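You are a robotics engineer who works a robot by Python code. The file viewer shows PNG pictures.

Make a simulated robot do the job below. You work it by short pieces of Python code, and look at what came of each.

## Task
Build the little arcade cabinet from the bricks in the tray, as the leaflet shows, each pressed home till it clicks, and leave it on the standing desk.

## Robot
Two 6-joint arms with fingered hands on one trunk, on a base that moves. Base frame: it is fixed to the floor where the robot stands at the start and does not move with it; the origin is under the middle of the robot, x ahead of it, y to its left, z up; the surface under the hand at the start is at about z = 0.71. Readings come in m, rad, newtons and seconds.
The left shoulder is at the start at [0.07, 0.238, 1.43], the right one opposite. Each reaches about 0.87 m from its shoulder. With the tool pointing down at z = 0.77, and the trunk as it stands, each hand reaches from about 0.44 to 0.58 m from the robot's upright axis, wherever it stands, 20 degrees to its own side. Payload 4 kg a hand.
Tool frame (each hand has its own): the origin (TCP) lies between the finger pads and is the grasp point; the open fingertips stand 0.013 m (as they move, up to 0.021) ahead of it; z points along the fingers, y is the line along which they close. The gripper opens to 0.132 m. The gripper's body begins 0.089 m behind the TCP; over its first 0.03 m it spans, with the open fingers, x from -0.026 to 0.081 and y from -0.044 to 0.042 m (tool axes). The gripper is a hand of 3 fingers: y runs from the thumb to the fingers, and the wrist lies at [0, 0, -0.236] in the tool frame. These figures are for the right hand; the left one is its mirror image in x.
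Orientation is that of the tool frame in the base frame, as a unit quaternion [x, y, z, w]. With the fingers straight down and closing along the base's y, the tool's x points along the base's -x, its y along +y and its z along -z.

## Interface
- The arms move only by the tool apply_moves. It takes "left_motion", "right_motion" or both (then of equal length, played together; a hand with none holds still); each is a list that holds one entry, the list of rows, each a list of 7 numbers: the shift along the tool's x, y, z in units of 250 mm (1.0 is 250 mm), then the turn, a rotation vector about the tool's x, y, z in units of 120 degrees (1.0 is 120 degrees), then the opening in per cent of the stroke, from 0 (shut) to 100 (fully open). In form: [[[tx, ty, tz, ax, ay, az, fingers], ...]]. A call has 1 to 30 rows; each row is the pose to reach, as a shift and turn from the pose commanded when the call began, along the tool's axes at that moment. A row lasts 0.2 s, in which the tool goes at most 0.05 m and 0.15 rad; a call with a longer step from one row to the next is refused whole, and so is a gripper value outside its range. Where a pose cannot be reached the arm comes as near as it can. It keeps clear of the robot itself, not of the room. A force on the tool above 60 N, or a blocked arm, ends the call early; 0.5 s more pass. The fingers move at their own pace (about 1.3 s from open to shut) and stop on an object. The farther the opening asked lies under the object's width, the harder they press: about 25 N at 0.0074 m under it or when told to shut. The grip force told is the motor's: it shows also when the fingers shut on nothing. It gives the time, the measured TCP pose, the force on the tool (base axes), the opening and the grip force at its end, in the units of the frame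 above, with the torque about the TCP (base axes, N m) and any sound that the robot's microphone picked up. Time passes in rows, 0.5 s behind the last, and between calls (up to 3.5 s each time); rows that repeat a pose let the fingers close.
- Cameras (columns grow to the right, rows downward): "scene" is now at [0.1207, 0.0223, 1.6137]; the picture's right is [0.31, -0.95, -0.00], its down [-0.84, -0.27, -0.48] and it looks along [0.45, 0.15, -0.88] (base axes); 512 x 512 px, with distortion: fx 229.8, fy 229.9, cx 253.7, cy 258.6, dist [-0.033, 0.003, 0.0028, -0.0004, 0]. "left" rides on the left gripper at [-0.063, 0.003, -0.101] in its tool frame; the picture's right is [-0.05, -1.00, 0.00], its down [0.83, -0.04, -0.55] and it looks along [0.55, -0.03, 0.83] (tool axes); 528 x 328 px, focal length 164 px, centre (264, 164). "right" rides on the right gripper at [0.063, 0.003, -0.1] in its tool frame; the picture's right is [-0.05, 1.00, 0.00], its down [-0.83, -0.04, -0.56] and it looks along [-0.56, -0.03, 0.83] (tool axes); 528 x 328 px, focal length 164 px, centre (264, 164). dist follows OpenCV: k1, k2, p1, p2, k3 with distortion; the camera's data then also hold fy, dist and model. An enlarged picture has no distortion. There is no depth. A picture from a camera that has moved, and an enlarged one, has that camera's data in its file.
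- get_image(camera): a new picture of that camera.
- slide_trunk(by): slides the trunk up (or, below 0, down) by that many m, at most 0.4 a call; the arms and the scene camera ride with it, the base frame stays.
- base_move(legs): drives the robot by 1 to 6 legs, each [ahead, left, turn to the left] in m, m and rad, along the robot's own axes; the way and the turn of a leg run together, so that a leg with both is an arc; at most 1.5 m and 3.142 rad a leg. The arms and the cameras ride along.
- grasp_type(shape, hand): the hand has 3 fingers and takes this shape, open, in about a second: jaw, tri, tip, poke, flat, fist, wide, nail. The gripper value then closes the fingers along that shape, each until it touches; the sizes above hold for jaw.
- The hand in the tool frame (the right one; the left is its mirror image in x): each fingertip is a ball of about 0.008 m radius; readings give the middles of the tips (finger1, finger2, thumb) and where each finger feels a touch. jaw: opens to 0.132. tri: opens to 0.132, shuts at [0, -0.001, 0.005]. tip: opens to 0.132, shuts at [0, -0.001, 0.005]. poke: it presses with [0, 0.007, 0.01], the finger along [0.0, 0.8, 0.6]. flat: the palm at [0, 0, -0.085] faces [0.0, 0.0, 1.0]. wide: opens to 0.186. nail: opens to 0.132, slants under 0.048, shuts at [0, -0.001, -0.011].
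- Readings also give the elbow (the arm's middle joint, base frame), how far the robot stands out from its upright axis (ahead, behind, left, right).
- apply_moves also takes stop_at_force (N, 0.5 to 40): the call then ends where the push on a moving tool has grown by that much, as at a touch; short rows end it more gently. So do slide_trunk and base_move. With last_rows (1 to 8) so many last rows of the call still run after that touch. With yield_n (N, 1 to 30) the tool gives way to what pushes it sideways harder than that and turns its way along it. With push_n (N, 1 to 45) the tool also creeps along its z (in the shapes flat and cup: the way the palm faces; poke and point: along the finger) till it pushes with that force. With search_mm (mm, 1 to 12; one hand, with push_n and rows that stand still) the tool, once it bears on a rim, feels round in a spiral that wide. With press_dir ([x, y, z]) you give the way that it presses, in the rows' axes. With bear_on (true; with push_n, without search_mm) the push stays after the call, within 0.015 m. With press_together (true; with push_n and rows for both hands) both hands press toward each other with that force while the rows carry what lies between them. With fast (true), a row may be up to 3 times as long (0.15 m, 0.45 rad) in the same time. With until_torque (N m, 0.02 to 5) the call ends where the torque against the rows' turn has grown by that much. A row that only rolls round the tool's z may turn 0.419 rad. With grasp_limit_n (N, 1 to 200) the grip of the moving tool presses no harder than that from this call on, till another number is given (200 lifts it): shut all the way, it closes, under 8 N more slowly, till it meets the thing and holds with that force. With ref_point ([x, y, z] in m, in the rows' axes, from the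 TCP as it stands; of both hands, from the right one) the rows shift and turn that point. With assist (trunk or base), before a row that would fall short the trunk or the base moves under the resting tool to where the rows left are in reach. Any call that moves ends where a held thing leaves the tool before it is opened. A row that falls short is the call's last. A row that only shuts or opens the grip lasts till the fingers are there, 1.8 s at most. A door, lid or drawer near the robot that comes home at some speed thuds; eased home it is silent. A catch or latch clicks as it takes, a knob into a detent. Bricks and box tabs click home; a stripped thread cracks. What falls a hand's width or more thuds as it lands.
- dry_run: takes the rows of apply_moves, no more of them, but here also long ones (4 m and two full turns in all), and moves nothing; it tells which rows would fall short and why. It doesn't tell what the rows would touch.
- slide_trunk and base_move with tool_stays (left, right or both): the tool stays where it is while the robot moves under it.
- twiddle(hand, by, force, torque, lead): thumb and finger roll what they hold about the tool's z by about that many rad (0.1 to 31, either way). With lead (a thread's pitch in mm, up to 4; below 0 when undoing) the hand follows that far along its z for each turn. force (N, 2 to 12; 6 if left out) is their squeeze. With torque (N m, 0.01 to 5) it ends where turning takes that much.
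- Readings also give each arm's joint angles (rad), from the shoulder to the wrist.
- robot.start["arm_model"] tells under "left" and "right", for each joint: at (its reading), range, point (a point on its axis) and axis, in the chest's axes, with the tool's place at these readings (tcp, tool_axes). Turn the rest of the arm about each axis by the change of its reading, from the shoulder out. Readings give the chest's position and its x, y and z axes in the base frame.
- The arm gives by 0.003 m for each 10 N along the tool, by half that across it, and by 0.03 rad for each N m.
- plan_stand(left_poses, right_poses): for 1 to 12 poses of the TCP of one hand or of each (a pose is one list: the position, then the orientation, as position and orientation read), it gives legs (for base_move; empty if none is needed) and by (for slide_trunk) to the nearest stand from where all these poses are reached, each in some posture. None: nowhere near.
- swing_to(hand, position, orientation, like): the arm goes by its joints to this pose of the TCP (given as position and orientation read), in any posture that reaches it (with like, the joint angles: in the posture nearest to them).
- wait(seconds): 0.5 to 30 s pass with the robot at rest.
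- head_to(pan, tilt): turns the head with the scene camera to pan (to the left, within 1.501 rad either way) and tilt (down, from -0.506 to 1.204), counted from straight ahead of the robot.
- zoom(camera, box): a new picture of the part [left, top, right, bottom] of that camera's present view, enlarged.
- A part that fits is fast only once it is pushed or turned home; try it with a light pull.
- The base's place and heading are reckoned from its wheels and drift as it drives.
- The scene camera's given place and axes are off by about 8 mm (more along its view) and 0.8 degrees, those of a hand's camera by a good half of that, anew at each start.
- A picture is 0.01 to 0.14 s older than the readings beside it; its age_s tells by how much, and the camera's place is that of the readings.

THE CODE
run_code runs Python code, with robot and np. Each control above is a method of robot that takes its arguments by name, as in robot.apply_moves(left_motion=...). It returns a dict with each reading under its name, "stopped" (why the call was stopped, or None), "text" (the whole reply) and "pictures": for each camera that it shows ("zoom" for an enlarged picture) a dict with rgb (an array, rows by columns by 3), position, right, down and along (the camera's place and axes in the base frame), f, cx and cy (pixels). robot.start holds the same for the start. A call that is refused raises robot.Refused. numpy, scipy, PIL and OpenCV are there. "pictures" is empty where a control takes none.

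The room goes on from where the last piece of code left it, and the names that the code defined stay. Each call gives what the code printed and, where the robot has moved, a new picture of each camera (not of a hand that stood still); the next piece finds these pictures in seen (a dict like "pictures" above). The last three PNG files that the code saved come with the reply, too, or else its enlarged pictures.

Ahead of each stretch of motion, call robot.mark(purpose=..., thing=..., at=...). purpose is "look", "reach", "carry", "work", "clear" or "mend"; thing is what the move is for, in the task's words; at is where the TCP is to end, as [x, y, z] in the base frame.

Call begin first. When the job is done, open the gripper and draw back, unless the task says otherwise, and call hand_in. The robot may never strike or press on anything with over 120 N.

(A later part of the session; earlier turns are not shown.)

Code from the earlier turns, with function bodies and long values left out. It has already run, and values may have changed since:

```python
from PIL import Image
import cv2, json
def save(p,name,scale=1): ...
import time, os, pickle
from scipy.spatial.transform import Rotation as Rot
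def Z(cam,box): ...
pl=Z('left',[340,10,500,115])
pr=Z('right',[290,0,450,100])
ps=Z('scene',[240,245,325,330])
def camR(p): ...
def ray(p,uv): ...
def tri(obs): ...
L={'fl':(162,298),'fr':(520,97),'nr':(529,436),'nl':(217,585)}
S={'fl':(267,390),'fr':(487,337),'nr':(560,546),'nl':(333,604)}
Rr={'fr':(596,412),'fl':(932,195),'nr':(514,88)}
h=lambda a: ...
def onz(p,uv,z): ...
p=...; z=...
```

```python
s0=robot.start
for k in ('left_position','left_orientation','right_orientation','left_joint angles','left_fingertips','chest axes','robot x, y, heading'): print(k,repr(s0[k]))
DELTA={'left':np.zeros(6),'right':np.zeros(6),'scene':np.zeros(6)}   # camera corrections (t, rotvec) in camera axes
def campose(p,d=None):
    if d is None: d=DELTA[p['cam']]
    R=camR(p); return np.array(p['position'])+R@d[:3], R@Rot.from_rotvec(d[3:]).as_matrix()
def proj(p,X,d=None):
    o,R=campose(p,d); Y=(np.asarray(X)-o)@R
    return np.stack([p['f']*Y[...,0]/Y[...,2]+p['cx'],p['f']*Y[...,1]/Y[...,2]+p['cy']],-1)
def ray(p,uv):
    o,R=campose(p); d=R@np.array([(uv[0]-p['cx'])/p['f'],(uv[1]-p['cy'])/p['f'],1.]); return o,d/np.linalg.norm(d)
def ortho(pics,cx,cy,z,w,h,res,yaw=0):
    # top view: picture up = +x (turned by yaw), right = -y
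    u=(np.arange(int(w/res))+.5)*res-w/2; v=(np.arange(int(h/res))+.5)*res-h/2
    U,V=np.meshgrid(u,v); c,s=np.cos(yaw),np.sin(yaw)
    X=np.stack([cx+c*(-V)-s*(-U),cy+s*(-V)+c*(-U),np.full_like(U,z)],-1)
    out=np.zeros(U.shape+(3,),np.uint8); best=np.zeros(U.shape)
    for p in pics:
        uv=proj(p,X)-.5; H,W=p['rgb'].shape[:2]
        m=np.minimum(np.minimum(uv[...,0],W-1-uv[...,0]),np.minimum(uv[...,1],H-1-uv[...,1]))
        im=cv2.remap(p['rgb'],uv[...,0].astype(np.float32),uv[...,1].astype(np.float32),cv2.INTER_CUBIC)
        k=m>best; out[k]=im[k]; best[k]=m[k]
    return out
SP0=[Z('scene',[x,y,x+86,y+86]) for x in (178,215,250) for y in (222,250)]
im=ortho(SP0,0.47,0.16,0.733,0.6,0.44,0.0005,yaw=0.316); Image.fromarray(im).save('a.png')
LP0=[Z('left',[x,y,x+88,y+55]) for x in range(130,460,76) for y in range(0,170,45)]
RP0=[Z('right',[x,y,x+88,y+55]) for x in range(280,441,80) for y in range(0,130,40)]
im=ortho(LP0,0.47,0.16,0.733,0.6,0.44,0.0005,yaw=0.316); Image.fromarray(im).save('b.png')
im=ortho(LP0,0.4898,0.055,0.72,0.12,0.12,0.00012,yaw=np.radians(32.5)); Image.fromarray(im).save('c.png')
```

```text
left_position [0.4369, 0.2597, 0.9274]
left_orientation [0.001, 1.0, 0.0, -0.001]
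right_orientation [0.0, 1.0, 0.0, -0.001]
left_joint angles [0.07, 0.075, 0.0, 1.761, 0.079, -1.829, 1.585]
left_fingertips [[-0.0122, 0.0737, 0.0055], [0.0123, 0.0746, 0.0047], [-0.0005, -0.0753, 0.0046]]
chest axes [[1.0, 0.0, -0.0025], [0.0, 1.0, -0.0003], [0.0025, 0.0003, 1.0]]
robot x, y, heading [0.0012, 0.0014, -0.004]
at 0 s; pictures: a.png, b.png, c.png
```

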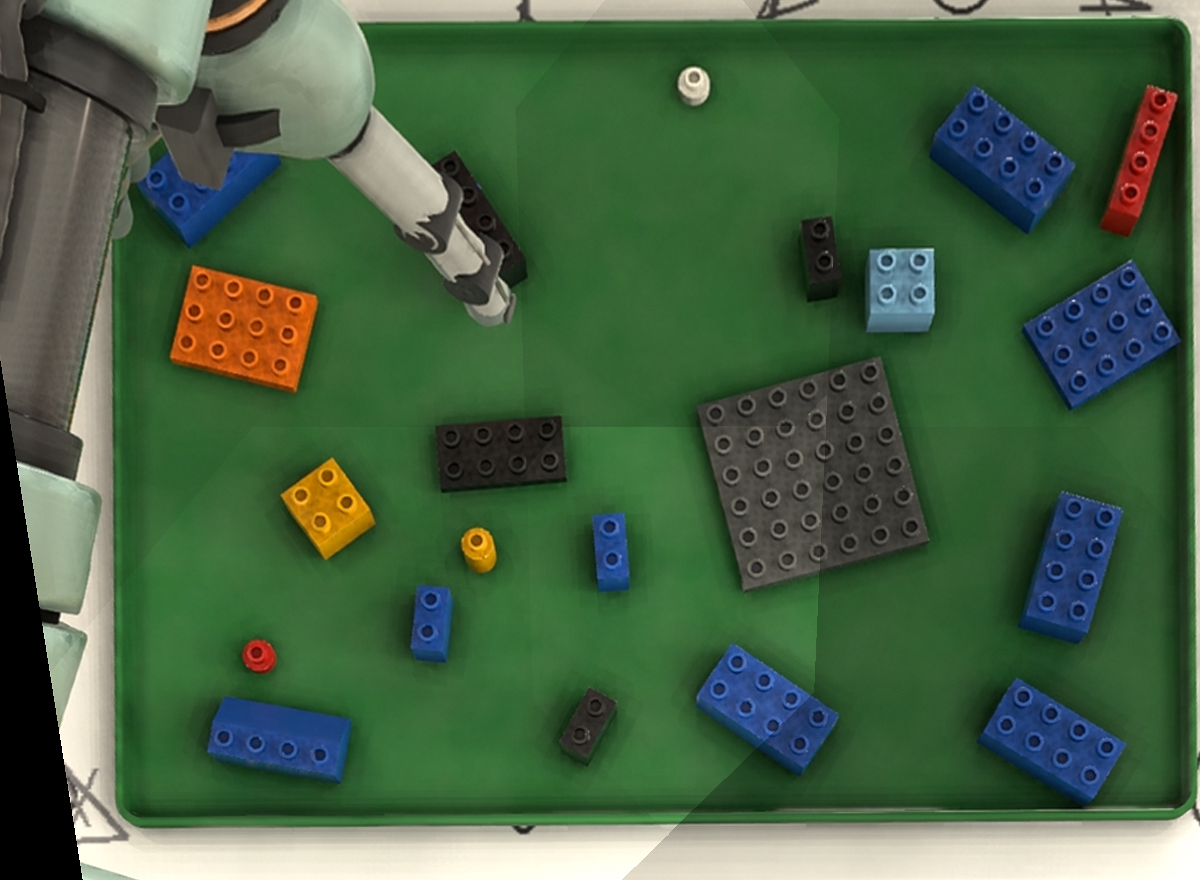

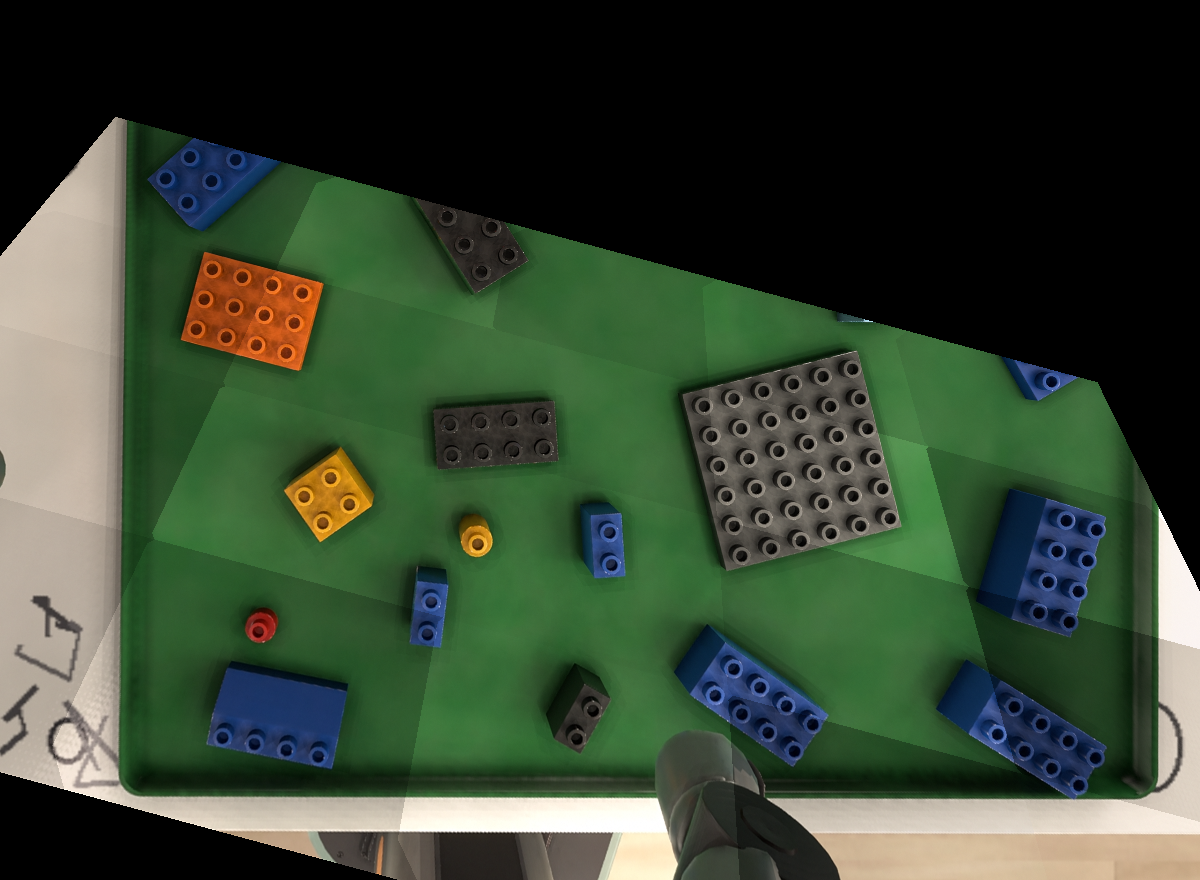

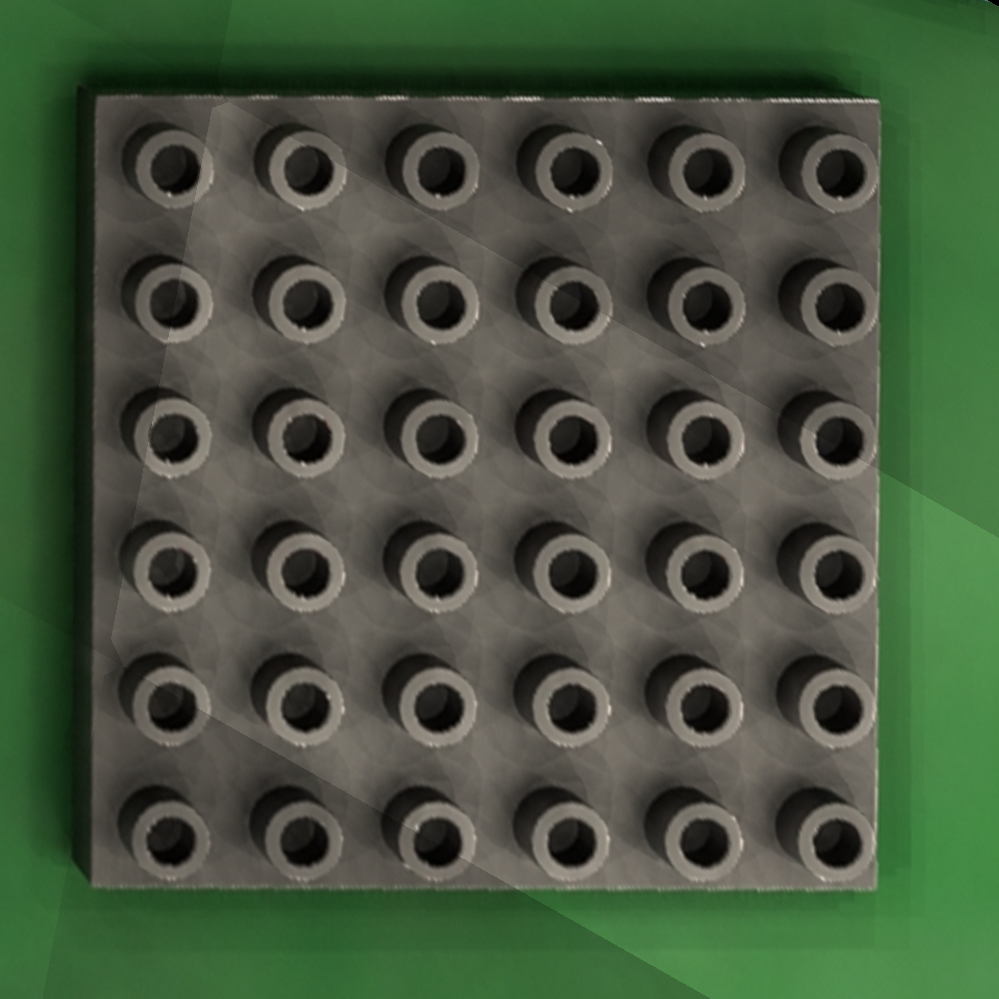

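```python
src='''
import numpy as np, cv2
from scipy.spatial.transform import Rotation as Rot
from scipy.optimize import least_squares
P=0.016; HB=0.0192; HP=0.0064
G=dict(ro=0.0047,ri=0.0029,hs=0.0034,gap=0.0002)
def T_of(x,y,z,yaw):
    T=np.eye(4); c,s=np.cos(yaw),np.sin(yaw); T[:2,:2]=[[c,-s],[s,c]]; T[:3,3]=[x,y,z]; return T
def T6(v):
    T=np.eye(4); T[:3,:3]=Rot.from_rotvec(v[3:]).as_matrix(); T[:3,3]=v[:3]; return T
def v6(T): return np.r_[T[:3,3],Rot.from_matrix(T[:3,:3]).as_rotvec()]
def inv(T):
    I=np.eye(4); I[:3,:3]=T[:3,:3].T; I[:3,3]=-T[:3,:3].T@T[:3,3]; return I
def ap(T,X): return np.asarray(X)@T[:3,:3].T+T[:3,3]
def yaw_of(T): return np.arctan2(T[1,0],T[0,0])
def wrap(a,per=2*np.pi): return (a+per/2)%per-per/2
def studs(sh):
    nx,ny,h,kind=sh
    js=[0] if kind=='slope' else range(ny)
    return np.array([[(i-(nx-1)/2)*P,(j-(ny-1)/2)*P,h] for i in range(nx) for j in js])
def edges(sh,nc=16,step=0.003):
    nx,ny,h,kind=sh; X=[];D=[];K=[]
    def circ(c,r,k,n):
        a=(np.arange(n)+.5)*2*np.pi/n
        X.append(c+np.c_[r*np.cos(a),r*np.sin(a),0*a]); D.append(np.c_[-np.sin(a),np.cos(a),0*a]); K.append(np.full(n,k))
    def line(a,b,k):
        a=np.array(a,float);b=np.array(b,float);L=np.linalg.norm(b-a);n=max(2,int(L/step)); t=(np.arange(n)+.5)/n
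        X.append(a+t[:,None]*(b-a)); D.append(np.tile((b-a)/L,(n,1))); K.append(np.full(n,k))
    if nx*ny<=2: nc=24
    for c in studs(sh):
        circ(c+[0,0,G['hs']],G['ri'],0,nc); circ(c+[0,0,G['hs']],G['ro'],1,nc)
    a=nx*P/2-G['gap']; b=ny*P/2-G['gap']
    if kind=='round':
        circ(np.array([0,0,h]),a,2,36); circ(np.array([0,0,0.]),a,4,36)
    elif kind=='slope':
        for p,q in (((-a,-b,h),(a,-b,h)),((-a,-b,h),(-a,0,h)),((a,-b,h),(a,0,h))): line(p,q,2)
        for s in (-1,1): line((s*a,-b,0),(s*a,-b,h),3); line((s*a,-b,0),(s*a,b,0),4)
        line((-a,-b,0),(a,-b,0),4)
    else:
        C=[(-a,-b),(a,-b),(a,b),(-a,b)]
        for i in range(4):
            line(C[i]+(h,),C[(i+1)%4]+(h,),2); line(C[i]+(0,),C[(i+1)%4]+(0,),4); line(C[i]+(0,),C[i]+(h,),3)
    return np.vstack(X),np.vstack(D),np.concatenate(K)
def blocked(X,o,sh,T,eps=0.00015):
    # is the way from points X to the eye o blocked by the piece
    nx,ny,h,kind=sh; Ti=inv(T); A=ap(Ti,X); d=ap(Ti,o)-A; d=np.where(np.abs(d)<1e-9,1e-9,d)
    out=np.zeros(len(A),bool)
    def cyl(c,r,z0,z1):
        t0=(z0-A[:,2])/d[:,2]; t1=(z1-A[:,2])/d[:,2]; lo=np.maximum(np.minimum(t0,t1),0); hi=np.minimum(np.maximum(t0,t1),1)
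        q=A[:,:2]-c[:2]; t=np.clip(-(q*d[:,:2]).sum(1)/(d[:,:2]**2).sum(1),lo,np.maximum(hi,lo))
        return (hi>lo)&(np.linalg.norm(q+t[:,None]*d[:,:2],axis=1)<r)
    a=nx*P/2-G['gap']-eps; b=ny*P/2-G['gap']-eps
    def box(l,u):
        t0=(np.array(l)-A)/d; t1=(np.array(u)-A)/d
        return np.maximum(np.minimum(t0,t1).max(1),0)<np.minimum(np.maximum(t0,t1).min(1),1)
    if kind=='round': out|=cyl(np.zeros(3),a,eps,h-eps)
    elif kind=='slope': out|=box((-a,-b,eps),(a,0,h-eps))|box((-a,-b,eps),(a,b/2,h/2))|box((-a,-b,eps),(a,b,0.003))
    else: out|=box((-a,-b,eps),(a,b,h-eps))
    for c in studs(sh): out|=cyl(c,G['ro']+0.0003,h,h+G['hs']-eps)
    return out
def prep(p):
    if 'lin' not in p:
        p['lin']=np.sqrt(cv2.GaussianBlur(p['rgb'].astype(np.float32),(0,0),0.7)+4)*16
    return p['lin']
def samp(im,uv):
    sh=uv.shape[:-1]; uv=(uv.reshape(-1,2)-.5).astype(np.float32); n=len(uv); m=(-n)%1000
    uv=np.vstack([uv,np.zeros((m,2),np.float32)]).reshape(-1,1000,2)
    o=cv2.remap(im,uv[...,0].copy(),uv[...,1].copy(),cv2.INTER_LINEAR,borderMode=cv2.BORDER_REPLICATE)
    return o.reshape(-1,im.shape[2])[:n].reshape(sh+(im.shape[2],))
'''
open('lib.py','w').write(src); exec(src)
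def model_pts(items,o,occl=()):
    # items: list of (shape,T); returns visible edge points (world), tangents, kinds
    Xs=[];Ds=[];Ks=[]
    for sh,T in items:
        X,D,K=edges(sh); Xs.append(ap(T,X)); Ds.append(D@T[:3,:3].T); Ks.append(K)
    X=np.vstack(Xs);D=np.vstack(Ds);K=np.concatenate(Ks); v=np.ones(len(X),bool)
    for sh,T in list(items)+list(occl):
        idx=np.where(v)[0]
        if len(idx): v[idx[blocked(X[idx],o,sh,T)]]=False
    return X[v],D[v],K[v]
def img_pts(p,X,D):
    uv=proj(p,X); t=proj(p,X+D*1e-4)-uv; t/=np.linalg.norm(t,axis=1)[:,None]+1e-12
    return uv,np.c_[t[:,1],-t[:,0]]     # for circles seen from above this normal points inward
def inside(p,uv,m=3):
    H,W=p['rgb'].shape[:2]; ok=(uv[:,0]>m)&(uv[:,0]<W-m)&(uv[:,1]>m)&(uv[:,1]<H-m)
    if p.get('mask') is not None:
        ii=np.clip(uv.astype(int),0,[W-1,H-1]); ok&=~p['mask'][ii[:,1],ii[:,0]]
    return ok
def strength(g,K):
    # g: colour gradient along the normal (...,3); studs: the ring is brighter than hole and surroundings
    s=g.sum(-1)/np.sqrt(3); mag=np.linalg.norm(g,axis=-1); K=K.reshape(K.shape+(1,)*(s.ndim-1))
    return np.where(K==0,np.maximum(-s,0),np.where(K==1,np.maximum(s,0),mag))
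def pxmm(p,X):
    o,R=campose(p); return p['f']*1e-3/np.median((X-o)@R[:,2])
def coarse(p,X,D,K,rng_mm):
    uv,n=img_pts(p,X,D); ok=inside(p,uv); uv,n,K=uv[ok],n[ok],K[ok]
    if len(uv)<10: return np.zeros(2),0
    if len(uv)>500: i=np.random.RandomState(0).choice(len(uv),500,replace=False); uv,n,K=uv[i],n[i],K[i]
    s=pxmm(p,X); sg=max(0.25*s,0.6); im=cv2.GaussianBlur(prep(p),(0,0),sg)
    st=max(0.35*s,0.7); g=np.arange(-int(rng_mm*s/st),int(rng_mm*s/st)+1)*st; S=np.stack(np.meshgrid(g,g),-1).reshape(-1,2)
    Q=uv[:,None]+S[None]; e=sg*1.2
    sc=np.sqrt(strength(samp(im,Q+e*n[:,None])-samp(im,Q-e*n[:,None]),K)+1).mean(0)
    i=sc.argmax(); return S[i],sc[i]
def match(p,X,D,K,w_mm,shift=(0,0)):
    uv,n=img_pts(p,X,D); uv=uv+shift; ok=inside(p,uv); idx=np.where(ok)[0]; uv,n,K=uv[ok],n[ok],K[ok]
    if len(idx)==0: return idx,uv,n,np.zeros(0)
    s=pxmm(p,X); w=max(w_mm*s,1.6); t=np.arange(-int(w*2)-1,int(w*2)+2)*.5; e=max(0.75,0.12*s)
    im=prep(p); Q=uv[:,None]+t[None,:,None]*n[:,None]; tg=np.c_[-n[:,1],n[:,0]][:,None]*max(.7,.2*s)
    g=sum(samp(im,Q+k*tg+e*n[:,None])-samp(im,Q+k*tg-e*n[:,None]) for k in (-1,0,1))/3
    m=strength(g,K); pk=(m[:,1:-1]>=m[:,:-2])&(m[:,1:-1]>m[:,2:])
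    sc=np.where(pk,m[:,1:-1]*np.exp(-.5*(t[1:-1]/w)**2),0); j=sc.argmax(1)+1; r=np.arange(len(j))
    a,b,c=m[r,j-1],m[r,j],m[r,j+1]; off=t[j]+.5*np.clip(.5*(a-c)/np.minimum(a-2*b+c,-1e-6),-1,1)
    good=sc.max(1)>3.5
    wt=np.sqrt(np.clip(b/25,0,1))*np.array([1,.8,.8,.8,.4])[K]
    return idx[good],(uv+off[:,None]*n)[good],n[good],wt[good]
def fit(pics,items,T0,dof='xyr',occl=(),rng=3.0,prior=None,sched=(0.9,0.6,0.45,0.35)):
    # items: (shape, T in the group's frame); T0 group pose; returns pose, info
    cen=np.mean([T[:3,3]+[0,0,sh[2]] for sh,T in items],0); C=np.eye(4); C[:3,3]=cen
    free={'xy':[0,1],'xyz':[0,1,2],'xyr':[0,1,5],'xyzr':[0,1,2,5],'all':[0,1,2,3,4,5]}[dof]
    def pose(x):
        v=np.zeros(6); v[free]=x; return T0@C@T6(v)@inv(C)
    x=np.zeros(len(free)); sig=np.array(prior if prior is not None else [.01,.01,.01,.2,.2,.3])[free]
    for it,w in enumerate(sched):
        T=pose(x); obs=[]
        for p in pics:
            X,D,K=model_pts([(sh,T@Ti) for sh,Ti in items],campose(p)[0],occl)
            if len(X)<5: continue
            o,R=campose(p); fr=(X-o)@R[:,2]>0.02; X,D,K=X[fr],D[fr],K[fr]
            if len(X)<5 or inside(p,proj(p,X)).sum()<8: continue
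            sh_=coarse(p,X,D,K,rng)[0] if (it==0 and rng>0) else (0,0)
            i,uv,n,wt=match(p,X,D,K,w,sh_)
            if len(i): obs.append(dict(p=p,X=ap(inv(T),X[i]),uv=uv,n=n,w=wt,K=K[i],s=pxmm(p,X),tot=int(inside(p,proj(p,X)).sum())))
        if not obs: return T0,dict(n=0,obs=[],rms=9,inl=0)
        def res(x):
            T=pose(x); return np.concatenate([((proj(o['p'],ap(T,o['X']))-o['uv'])*o['n']).sum(1)*o['w'] for o in obs]+[x/sig*.5])
        sm=np.mean([o['s'] for o in obs])
        r=least_squares(res,x,loss='soft_l1' if it==0 else 'cauchy',f_scale=max(.4,.12*sm),x_scale=np.array([1e-3]*3+[.02]*3)[free]); x=r.x
    T=pose(x); e=np.concatenate([((proj(o['p'],ap(T,o['X']))-o['uv'])*o['n']).sum(1)/max(o['s'],2.5) for o in obs])
    sd=np.sqrt(np.diag(np.linalg.inv(r.jac.T@r.jac)))*max(.4,.12*sm)
    return T,dict(n=len(e),obs=obs,rms=float(np.median(np.abs(e))),inl=float((np.abs(e)<.2).sum()/sum(o['tot'] for o in obs)),sd=sd,x=x)
def overlay(p,items,scale=2,occl=(),col=(255,0,255),im=None):
    if im is None: im=cv2.resize(p['rgb'],None,fx=scale,fy=scale,interpolation=cv2.INTER_CUBIC)
    X,D,K=model_pts(items,campose(p)[0],occl)
    for u in proj(p,X)*scale-.5:
        if abs(u).max()<5000: cv2.circle(im,(int(round(u[0]*16)),int(round(u[1]*16))),18,col,-1,cv2.LINE_AA,4)
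    return im
B24=(4,2,HB,'box');B22=(2,2,HB,'box');B12=(2,1,HB,'box')
def frompx(u,v,zs):
    U=u*.0005-.3;V=v*.0005-.22;c,s=np.cos(.316),np.sin(.316)
    X=np.array([.47+c*(-V)-s*(-U),.16+s*(-V)+c*(-U),.733]); return onz(SP0[0],proj(SP0[0],X),zs)
ZF=0.711
# name: shape, two stud centres along the long axis (picture px), centre of stud field
raw={'base':((6,6,HP,'box'),(715,413),(870,371),(813,470)),
'b1':(B24,(735,661),(819,716),(768,702)),'b2':(B24,(1024,696),(1108,747),(1057,736)),'b3':(B24,(1073,508),(1046,602),(1076,559)),
'b4':(B24,(978,102),(1055,162),(1006,145)),'b5':(B24,(178,202),(255,145),(206,160)),
'yel':(B22,(302,495),(327,476),(324,499)),'c1':(B12,(609,526),(611,559),(610,542)),'c2':(B12,(430,599),(427,632),(428,615)),
'kpl':((4,2,HP,'box'),(451,436),(547,429),(500,448)),'org':((4,3,HP,'box'),(201,281),(296,302),(241,323)),
'yrd':((1,1,HB,'round'),(478,541),(488,541),(478,541)),'red':((1,1,HP,'round'),(257,653),(267,653),(257,653)),'wht':((1,1,HP,'round'),(694,78),(704,78),(694,78)),
'kbr':(B24,(450,168),(503,250),(463,217)),'k1':(B12,(595,707),(581,735),(588,721)),'k2':(B12,(821,230),(824,260),(822,245)),
'lbl':(B22,(886,261),(918,261),(902,277)),'bpl':((4,3,HP,'box'),(1046,327),(1127,276),(1103,330)),
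'slp':((4,2,HB,'slope'),(224,737),(319,755),(274,730)),'r14':((4,1,HB,'box'),(1130,192),(1159,100),(1145,146))}
SH={};PT={}
for k,(sh,a,b,c) in raw.items():
    zs=ZF+sh[2]+.0034; A,B,Cc=[frompx(*q,zs) for q in (a,b,c)]
    SH[k]=sh; PT[k]=T_of(Cc[0],Cc[1],ZF,np.arctan2(B[1]-A[1],B[0]-A[0]))
I4=np.eye(4); FS={}
for k in SH:
    T,inf=fit(SP0,[(SH[k],I4)],PT[k],'xy' if SH[k][3]=='round' else 'xyr',rng=3); PT[k]=T; FS[k]=inf
    print(k,T[:2,3],round(np.degrees(yaw_of(T)),1),inf['n'],round(inf['rms'],2),round(inf['inl'],2))
for i,nm in ((0,'a'),(1,'b'),(5,'c')): Image.fromarray(overlay(SP0[i],[(SH[k],PT[k]) for k in SH],2)).save(nm+'.png')
```

```text
base [0.4942 0.0543] -56.9 5447 0.22 0.45
b1 [0.3711 0.039 ] -106.0 830 0.15 0.59
b2 [ 0.4002 -0.1029] -103.0 405 0.17 0.54
b3 [ 0.4873 -0.085 ] -178.0 716 0.15 0.63
b4 [0.6732 0.0124] -110.1 1038 0.17 0.56
b5 [0.5421 0.3922] -30.0 348 0.15 0.34
yel [0.399  0.2818] -35.8 549 0.12 0.72
c1 [0.4224 0.1386] -157.6 723 0.14 0.65
c2 [0.3599 0.2139] -168.4 610 0.11 0.77
kpl [0.4551 0.2085] -66.9 1373 0.12 0.69
org [0.475  0.3533] -85.7 938 0.13 0.65
yrd [0.4028 0.2028] -71.9 405 0.09 0.74
red [0.3182 0.2939] -71.9 189 0.08 0.74
wht [0.6642 0.1736] -71.9 291 0.11 0.71
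kbr [0.5547 0.2597] -128.9 778 0.15 0.34
k1 [0.3349 0.1223] 169.3 304 0.12 0.67
k2 [0.597  0.0848] -153.2 610 0.12 0.68
lbl [0.5942 0.041 ] -71.3 800 0.13 0.66
bpl [ 0.6079 -0.0637] -40.8 1014 0.16 0.59
slp [0.2813 0.2694] -82.2 196 0.12 0.63
r14 [ 0.694  -0.0538] 0.2 334 0.16 0.58
at 0 s; pictures: a.png, b.png, c.png
```

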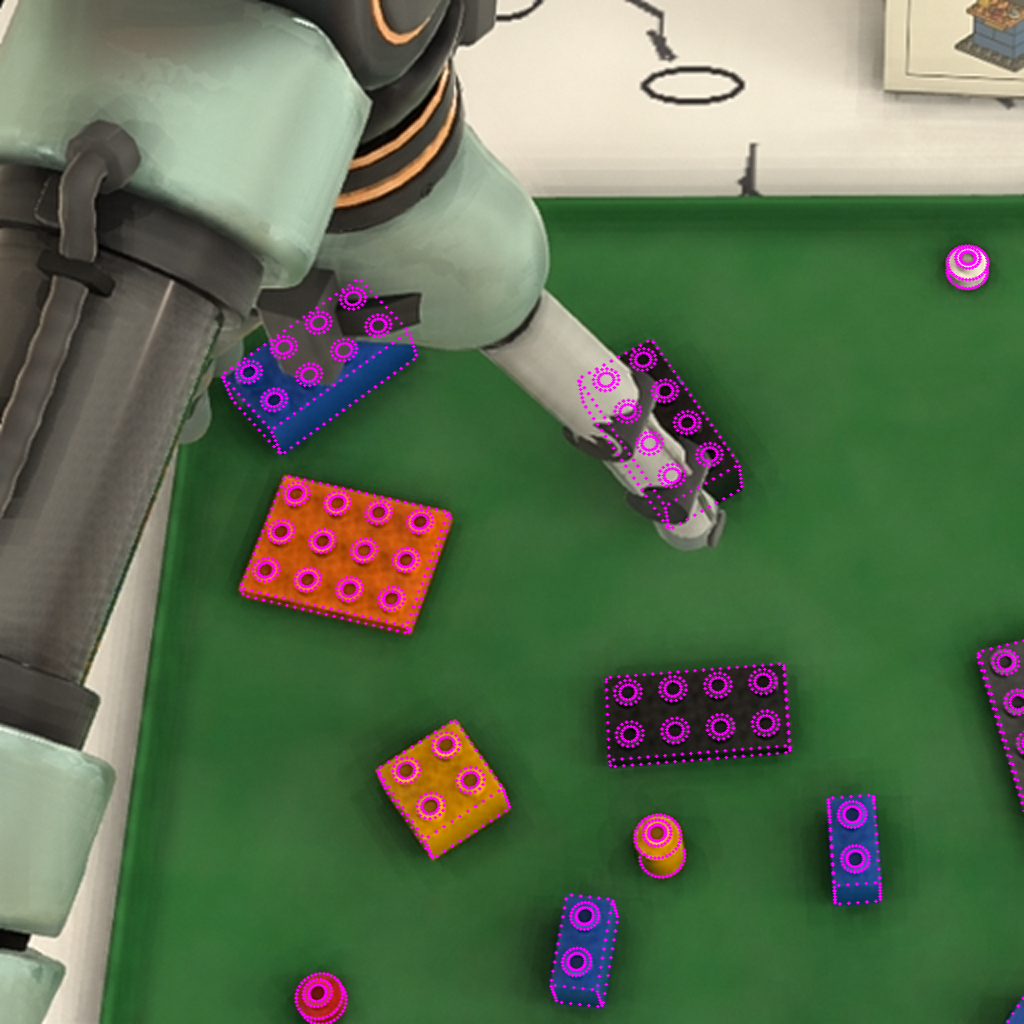

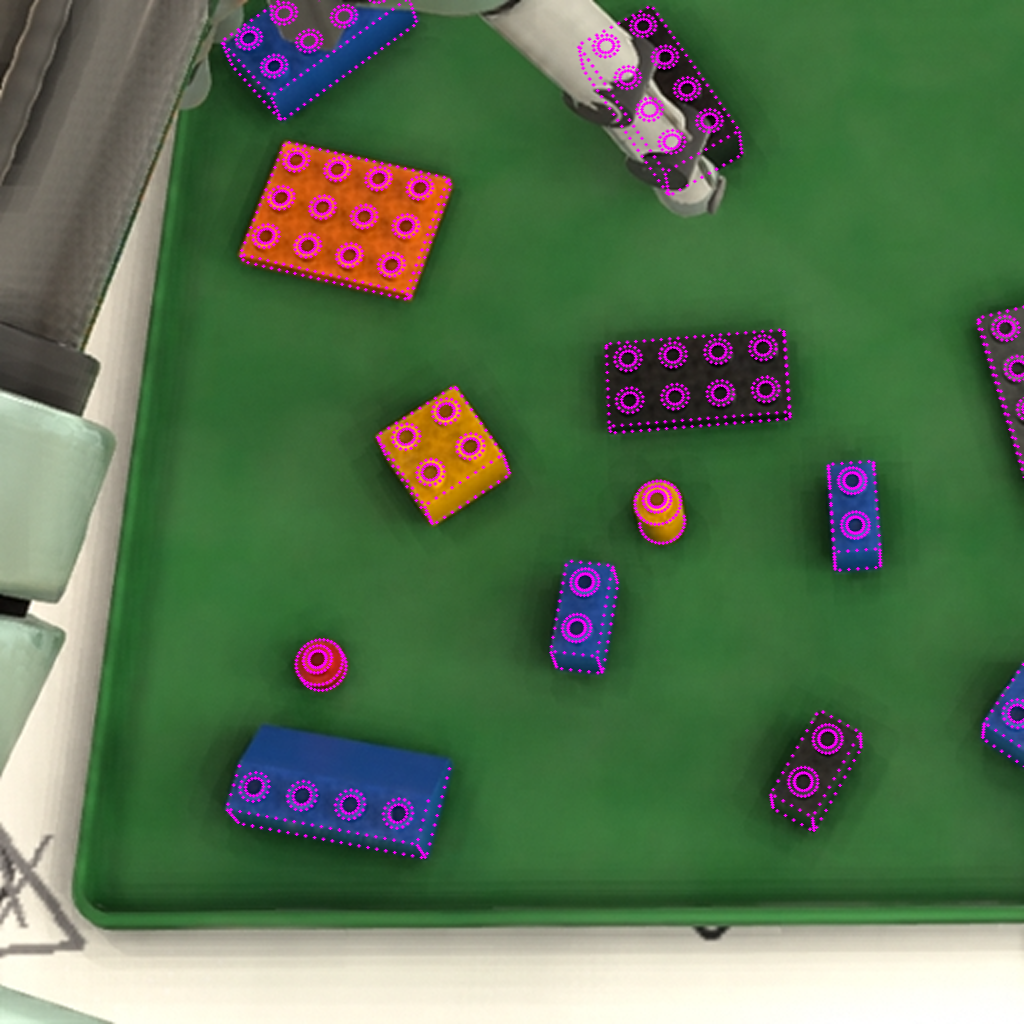

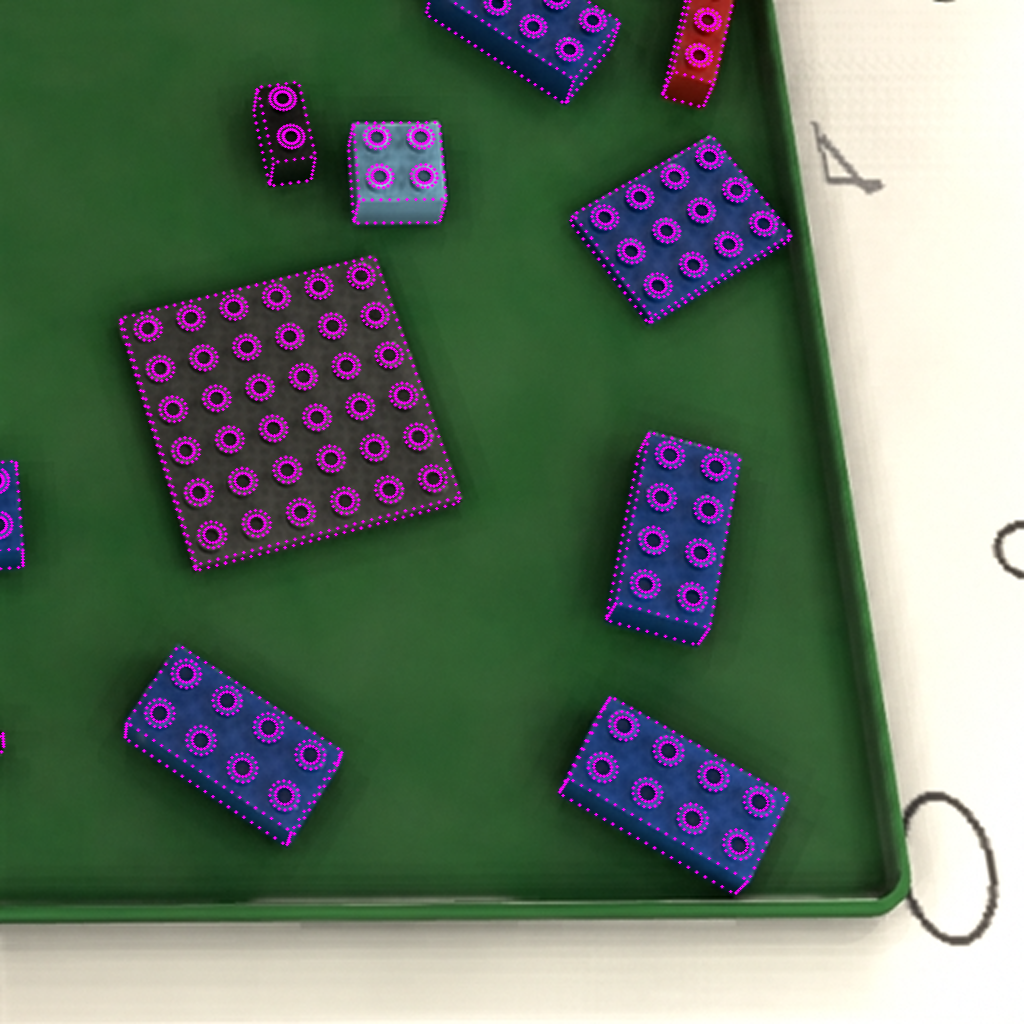

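```python
def fit_local(pics,k,T0,rng=7,dof=None):
    # picks the picture that shows most of the piece for the coarse search, then uses all
    sh=SH[k]; best=None
    for p in pics:
        X,D,K=edges(sh); uv=proj(p,ap(T0,X)); o,R=campose(p)
        if ((ap(T0,X)-o)@R[:,2]).min()<0.03: continue
        fr=inside(p,uv,12).mean()
        if best is None or fr>best[0]: best=(fr,p)
    if best is None or best[0]<0.3: return None,None
    d=dof or ('xy' if sh[3]=='round' else 'xyr')
    T,inf=fit([best[1]],[(sh,I4)],T0,d,rng=rng)
    return fit(pics,[(sh,I4)],T,d,rng=0)
def bundle(OBS,PT,ZF,cams,verbose=True):
    names=sorted(set(k for k,_ in OBS)); sig={'left':[.003]*3+[.006]*3,'right':[.003]*3+[.006]*3,'scene':[.006,.006,.008]+[.01]*3}
    x0=np.r_[np.concatenate([DELTA[c] for c in cams]),ZF,np.concatenate([[*PT[k][:2,3],yaw_of(PT[k])] for k in names])]; nc=6*len(cams)
    def res(x):
        out=[]
        for k,o in OBS:
            j=nc+1+3*names.index(k); T=T_of(x[j],x[j+1],x[nc],x[j+2]); ci=cams.index(o['p']['cam'])
            out.append(((proj(o['p'],ap(T,o['X']),x[6*ci:6*ci+6])-o['uv'])*o['n']).sum(1)*o['w'])
        out+= [x[6*i:6*i+6]/sig[c]*.4 for i,c in enumerate(cams)]+[(x[nc+3::3]-x0[nc+3::3])*.5]
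        return np.concatenate(out)
    r=least_squares(res,x0,loss='soft_l1',f_scale=.5,x_scale='jac',max_nfev=25); x=r.x
    for i,c in enumerate(cams): DELTA[c]=x[6*i:6*i+6]
    for i,k in enumerate(names): j=nc+1+3*i; PT[k]=T_of(x[j],x[j+1],x[nc],x[j+2])
    if verbose: print('zf',x[nc],'med res',np.median(abs(r.fun)),{c:DELTA[c]*1000 for c in cams})
    return x[nc]
def sub(o,n=150):
    i=np.random.RandomState(1).permutation(len(o['X']))[:n]; return {**o,**{q:o[q][i] for q in ('X','uv','n','w','K')}}
t0=time.time()
for rnd in range(2):
    OBS=[]
    for pics in (SP0,LP0,RP0):
        for k in SH:
            T,inf=fit_local(pics,k,PT[k],rng=(8 if rnd==0 else 2))
            if T is None: continue
            if rnd==0 and pics is not SP0: print(pics[0]['cam'],k,(T[:2,3]-PT[k][:2,3])*1000,round(inf['inl'],2))
            if inf['inl']>.3: OBS+=[(k,sub(o,100)) for o in inf['obs']]
    ZF=bundle(OBS,PT,ZF,['scene','left','right']); print(time.time()-t0)
```

```text
left base [-4.6525  0.2073] 0.76
left b1 [-3.709   1.5085] 0.74
left b2 [-6.1109  3.7871] 0.62
left b3 [-6.9968  2.9886] 0.67
left b5 [ 1.4253 -4.6259] 0.78
left yel [-0.0023 -1.3763] 0.76
left c1 [-2.3748 -0.2119] 0.77
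left c2 [-0.8023 -0.3703] 0.8
left kpl [-1.4337 -1.452 ] 0.71
left org [ 0.8767 -3.1899] 0.57
left yrd [-1.0899 -0.7511] 0.77
left red [ 0.3638 -0.0446] 0.73
left kbr [-1.6971 -3.9025] 0.83
left k1 [-2.1597  0.9563] 0.58
left slp [-0.0225  0.4909] 0.55
right base [-5.654   0.6601] 0.59
right b3 [-6.9789  1.9401] 0.28
right b4 [-8.2944 -2.4681] 0.66
right wht [-5.1069 -3.79  ] 0.61
right kbr [-2.6796 -1.888 ] 0.59
right k2 [-6.0915 -1.5958] 0.74
right lbl [-6.8833 -1.1952] 0.66
right bpl [-8.9888 -0.5214] 0.79
right r14 [ 6.2622 -2.3783] 0.51
zf 0.713224063328601 med res 0.22935660006529063 {'scene': array([ 0.7015,  1.0149, 11.6829,  0.622 ,  1.2532, 11.0313]), 'left': array([-1.3439, -0.0159, -1.2609,  5.1359,  7.2315, -2.2898]), 'right': array([ 1.9291,  2.4486,  2.1489, -6.3425,  2.7476, -4.2712])}
57.93817949295044
zf 0.7133267957707962 med res 0.21985335562172453 {'scene': array([ 0.6676,  1.0826, 12.3511,  0.7071,  1.3627, 11.3537]), 'left': array([-1.3322,  0.0326, -1.0765,  5.712 ,  7.4228, -2.0009]), 'right': array([ 1.9984,  2.4561,  2.1451, -6.5082,  2.8408, -4.419 ])}
104.06309390068054
at 0 s; pictures: none, as the robot has not moved
```

```python
AM=robot.start['arm_model']; JI=[0,1,3,4,5,6]
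def rodr(a,t):
    K=np.array([[0,-a[2],a[1]],[a[2],0,-a[0]],[-a[1],a[0],0]]); return np.eye(3)+np.sin(t)*K+(1-np.cos(t))*K@K
ARM={}
for hnd in ('left','right'):
    m=AM[hnd]; ax=np.array(m['axis'])[JI]; ax/=np.linalg.norm(ax,axis=1)[:,None]
    T=np.eye(4); u,s,vt=np.linalg.svd(np.array(m['tool_axes']).T); T[:3,:3]=u@vt; T[:3,3]=m['tcp']
    ARM[hnd]=dict(ax=ax,pt=np.array(m['point'])[JI],q0=np.array(m['at'])[JI],rng=np.array(m['range'])[JI],T=T)
def fk(hnd,q,jac=False):
    a=ARM[hnd]; R=np.eye(3); t=np.zeros(3); W=[];Pp=[]
    for i in range(6):
        W.append(R@a['ax'][i]); Pp.append(R@a['pt'][i]+t)
        Ri=rodr(a['ax'][i],q[i]-a['q0'][i]); t=t+R@(a['pt'][i]-Ri@a['pt'][i]); R=R@Ri
    T=np.eye(4); T[:3,:3]=R@a['T'][:3,:3]; T[:3,3]=R@a['T'][:3,3]+t
    if not jac: return T
    W=np.array(W);Pp=np.array(Pp); return T,np.vstack([np.cross(W,T[:3,3]-Pp).T,W.T]),Pp
def ik(hnd,Tc,q=None,it=40,lim=True):
    a=ARM[hnd]; q=np.array(a['q0'] if q is None else q,float)
    for _ in range(it):
        T,J,_p=fk(hnd,q,True); E=Tc[:3,:3]@T[:3,:3].T
        e=np.r_[Tc[:3,3]-T[:3,3],cv2.Rodrigues(E)[0].ravel()*.3]; J=J*np.array([1,1,1,.3,.3,.3])[:,None]
        if np.linalg.norm(e)<2e-5: break
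        dq=J.T@np.linalg.solve(J@J.T+1e-4*np.eye(6),e); q=q+dq*min(1,.5/np.abs(dq).max())
        if lim: q=np.clip(q,a['rng'][:,0],a['rng'][:,1])
    return q,np.linalg.norm(e)
def down(x,y,z,psi):
    # fingers straight down; psi=0: closing along base y (tool x along -x)
    T=T_of(x,y,z,psi); T[:3,:3]=T[:3,:3]@np.diag([-1.,1,-1]); return T
for dz in (-0.70,-0.60,-0.52,-0.45,-0.38):
    print('tcp z rel chest',dz)
    for x in np.arange(.68,.15,-.04):
        row=''
        for y in np.arange(.66,-.1,-.03):
            q,e=ik('left',down(x,y,dz,0.),it=25)
            mg=np.minimum(q-ARM['left']['rng'][:,0],ARM['left']['rng'][:,1]-q)[:5].min()
            row+='#' if (e<1e-3 and mg>.04 and q[2]>.3) else ('+' if e<1e-3 else '.')
        print('%.2f'%x,row)
print('y from .66 to -.09 step .03')
```

```text
tcp z rel chest -0.7
0.68 ..........................
0.64 ..........................
0.60 ..........................
0.56 ..........................
0.52 ..........................
0.48 ..........#########+......
0.44 .......###############....
0.40 .....################+....
0.36 ....################+.....
0.32 ...#################+.....
0.28 ..#################+......
0.24 .##################+......
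0.20 .##################.......
0.16 ###################.......
tcp z rel chest -0.6
0.68 ..........................
0.64 ..........................
0.60 ..........................
0.56 .........###########+.....
0.52 ......###############+....
0.48 ....################+.....
0.44 ..##################......
0.40 .##################+......
0.36 ###################.......
0.32 ##################+.......
0.28 ##################........
0.24 #################+........
0.20 #################.........
0.16 #################.........
tcp z rel chest -0.52
0.68 ..........................
0.64 ..........................
0.60 ........#############+....
0.56 .....################+....
0.52 ...#################+.....
0.48 .##################+......
0.44 ###################.......
0.40 ##################........
0.36 #################+........
0.32 #################.........
0.28 #################.........
0.24 #......#########+.........
0.20 ........+#######..........
0.16 ..........######..........
tcp z rel chest -0.45
0.68 ..........................
0.64 ........+############.....
0.60 .....################+....
0.56 ...#################+.....
0.52 .##################+......
0.48 ###################.......
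0.44 #############+++##........
0.40 #############+++++........
0.36 #############+.+#.........
0.32 #......######++++.........
0.28 .........#####+#..........
0.24 ...........#####..........
0.20 ...........#++.+..........
0.16 ..........................
tcp z rel chest -0.38
0.68 ...........#######........
0.64 ......+###############+...
0.60 ....#################.....
0.56 ..#########++...+++#......
0.52 #########+................
0.48 #########+................
0.44 #########+................
0.40 ##########+...............
0.36 .......####...............
0.32 ..........##..............
0.28 ...........##.............
0.24 ..........................
0.20 ..........................
0.16 ..........................
y from .66 to -.09 step .03
at 0 s; pictures: none, as the robot has not moved
```

```python
p=Z('left',[190,140,420,300]); save(p,'a.png',2); pu=p
p=Z('scene',[90,170,490,420]); save(p,'b.png',2); pd=p
ca,sa=np.cos(.316),np.sin(.316)
ab=lambda X:np.array([X[0]*ca+X[1]*sa,-X[0]*sa+X[1]*ca])
for k in SH: print(k,PT[k][:2,3],round(np.degrees(yaw_of(PT[k])),1),ab(PT[k][:2,3]))
```

```text
base [0.4931 0.0546] -57.6 [ 0.4857 -0.1013]
b1 [0.3715 0.0406] -106.6 [ 0.3657 -0.0768]
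b2 [ 0.3985 -0.0994] -103.8 [ 0.3479 -0.2183]
b3 [ 0.4845 -0.0823] -178.6 [ 0.435  -0.2288]
b4 [0.6686 0.0114] -110.9 [ 0.6391 -0.1969]
b5 [0.5448 0.3871] -29.8 [0.6382 0.1986]
yel [0.4019 0.2797] -36.6 [0.4689 0.141 ]
c1 [0.4234 0.1383] -158.0 [ 0.4454 -0.0001]
c2 [0.3626 0.213 ] -168.6 [0.4108 0.0898]
kpl [0.4565 0.207 ] -67.6 [0.4983 0.0548]
org [0.4778 0.3494] -86.4 [0.5627 0.1836]
yrd [0.4048 0.2017] -71.8 [0.4475 0.0659]
red [0.3224 0.2925] -72.9 [0.3974 0.1778]
wht [0.6621 0.1703] -74.2 [ 0.6822 -0.0439]
kbr [0.5551 0.2562] -129.6 [0.6072 0.071 ]
k1 [0.3369 0.1231] 168.8 [0.3584 0.0123]
k2 [0.5946 0.0834] -154.0 [ 0.5911 -0.1055]
lbl [0.5913 0.0404] -71.9 [ 0.5746 -0.1454]
bpl [ 0.6035 -0.0628] -41.5 [ 0.5541 -0.2473]
slp [0.2858 0.2685] -82.8 [0.3551 0.1664]
r14 [ 0.7043 -0.054 ] -0.3 [ 0.6526 -0.2702]
at 0 s; pictures: a.png, b.png
```

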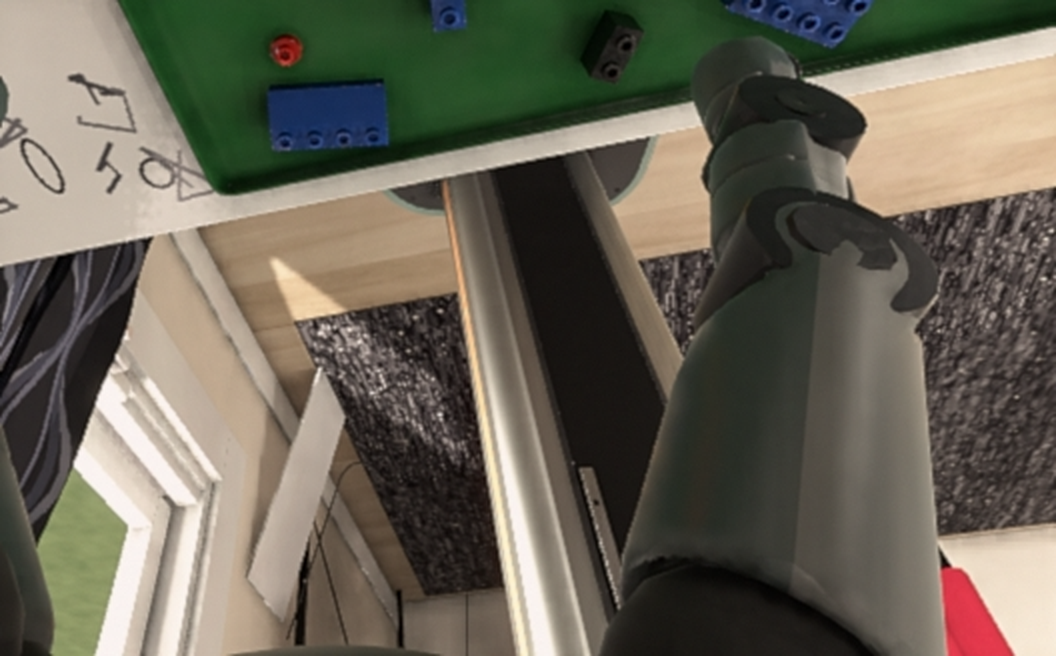

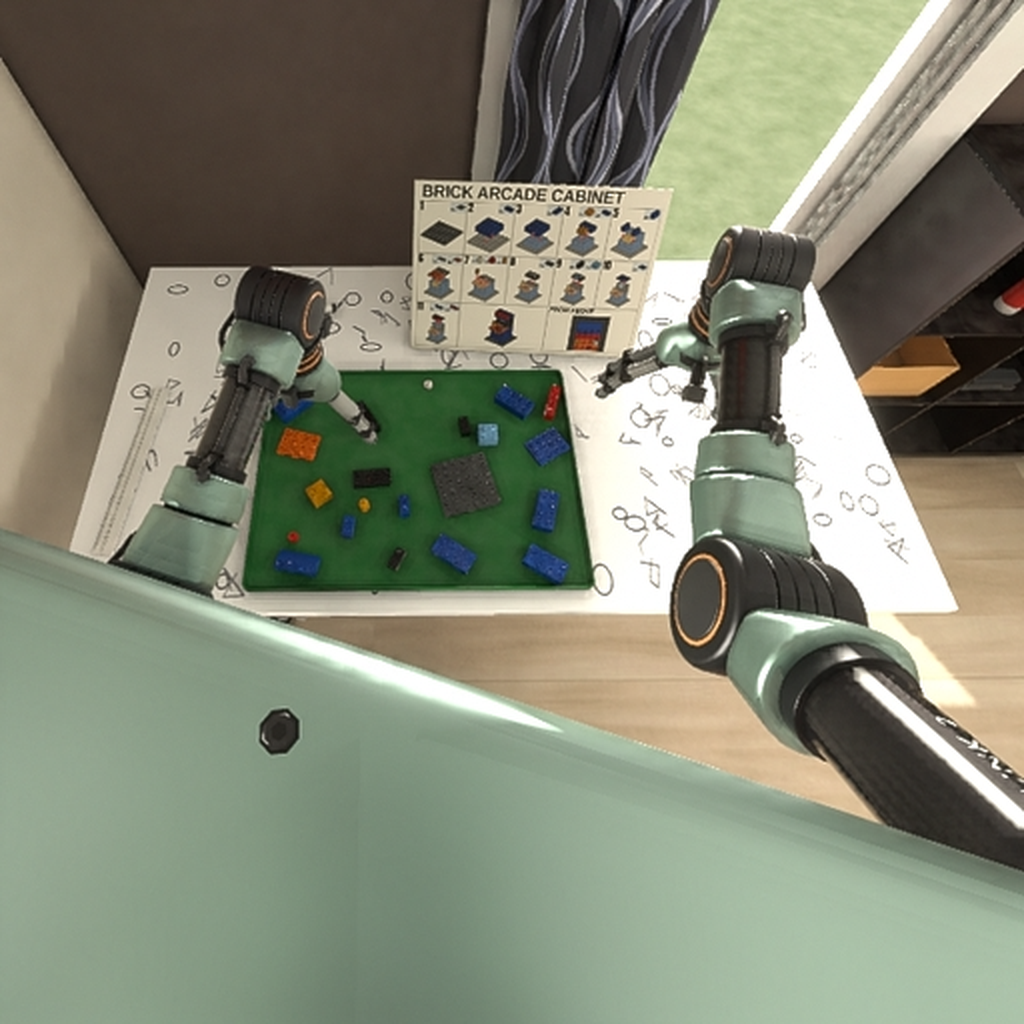

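```python
def az(uv):
    o,d=ray(pu,h(uv)); return o,d
for nm,uv in (('blackL',(497,175)),('blackL',(600,580)),('blackR',(563,157)),('blackR',(660,385)),('outL',(445,185)),('outL',(510,620)),('outR',(588,155)),('outR',(678,350))):
    o,d=az(uv); print(nm,'slope dy/dx',round(d[1]/d[0],3),'y at x=0,-.05,-.1',[round(o[1]+d[1]/d[0]*(x-o[0]),3) for x in (0,-.05,-.1)],'z at x=-.05',round(o[2]+d[2]/d[0]*(-.05-o[0]),2))
for uv in ((390,195),(440,215),(615,203),(655,142)): print('base rim',onz(pu,h(uv),0.2))
for nm,uv in (('desk nr',(958,610)),('desk n',(400,613)),('desk fl',(150,267)),('desk l',(72,550)),('desk r',(868,400)),('leaf bl',(412,350)),('leaf br',(632,357))):
    X=onz(pd,h(uv),0.71); print(nm,X,ab(X))
for nm,uv in (('tray nl',(244,590)),('tray nr',(594,589)),('tray fr',(562,369))):
    X=onz(pd,h(uv),0.725); print(nm,X,ab(X))
p=Z('scene',[290,275,340,335]); save(p,'a.png',2); pr1=p
p=Z('right',[280,110,368,170]); save(p,'b.png',2); pr2=p
p=Z('left',[200,150,288,205]); save(p,'c.png',2); pr3=p
```

```text
blackL slope dy/dx 0.386 y at x=0,-.05,-.1 [np.float64(0.072), np.float64(0.053), np.float64(0.034)] z at x=-.05 0.36
blackL slope dy/dx 0.377 y at x=0,-.05,-.1 [np.float64(0.076), np.float64(0.058), np.float64(0.039)] z at x=-.05 0.82
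blackR slope dy/dx 0.563 y at x=0,-.05,-.1 [np.float64(-0.017), np.float64(-0.045), np.float64(-0.073)] z at x=-.05 0.32
blackR slope dy/dx 0.569 y at x=0,-.05,-.1 [np.float64(-0.019), np.float64(-0.048), np.float64(-0.076)] z at x=-.05 0.66
outL slope dy/dx 0.258 y at x=0,-.05,-.1 [np.float64(0.136), np.float64(0.123), np.float64(0.11)] z at x=-.05 0.39
outL slope dy/dx 0.248 y at x=0,-.05,-.1 [np.float64(0.141), np.float64(0.128), np.float64(0.116)] z at x=-.05 0.84
outR slope dy/dx 0.629 y at x=0,-.05,-.1 [np.float64(-0.049), np.float64(-0.081), np.float64(-0.112)] z at x=-.05 0.31
outR slope dy/dx 0.629 y at x=0,-.05,-.1 [np.float64(-0.049), np.float64(-0.081), np.float64(-0.112)] z at x=-.05 0.62
base rim [-0.2342  0.169   0.2   ]
base rim [-0.2739  0.082   0.2   ]
base rim [-0.2318 -0.2034  0.2   ]
base rim [-0.1039 -0.2316  0.2   ]
desk nr [ 0.5211 -0.7087  0.71  ] [ 0.2751 -0.8356]
desk n [0.2638 0.0938 0.71  ] [0.2799 0.0072]
desk fl [0.7711 0.8157 0.71  ] [0.9864 0.5357]
desk l [0.1982 0.6244 0.71  ] [0.3824 0.5319]
desk r [ 0.8736 -0.6026  0.71  ] [ 0.6431 -0.8442]
leaf bl [0.7322 0.2236 0.71  ] [ 0.7654 -0.015 ]
leaf br [ 0.8415 -0.1813  0.71  ] [ 0.7435 -0.4339]
tray nl [0.2222 0.329  0.725 ] [0.3134 0.2437]
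tray nr [ 0.383  -0.1768  0.725 ] [ 0.309  -0.2871]
tray fr [ 0.7638 -0.0579  0.725 ] [ 0.708  -0.2924]
at 0 s; pictures: a.png, b.png, c.png
```

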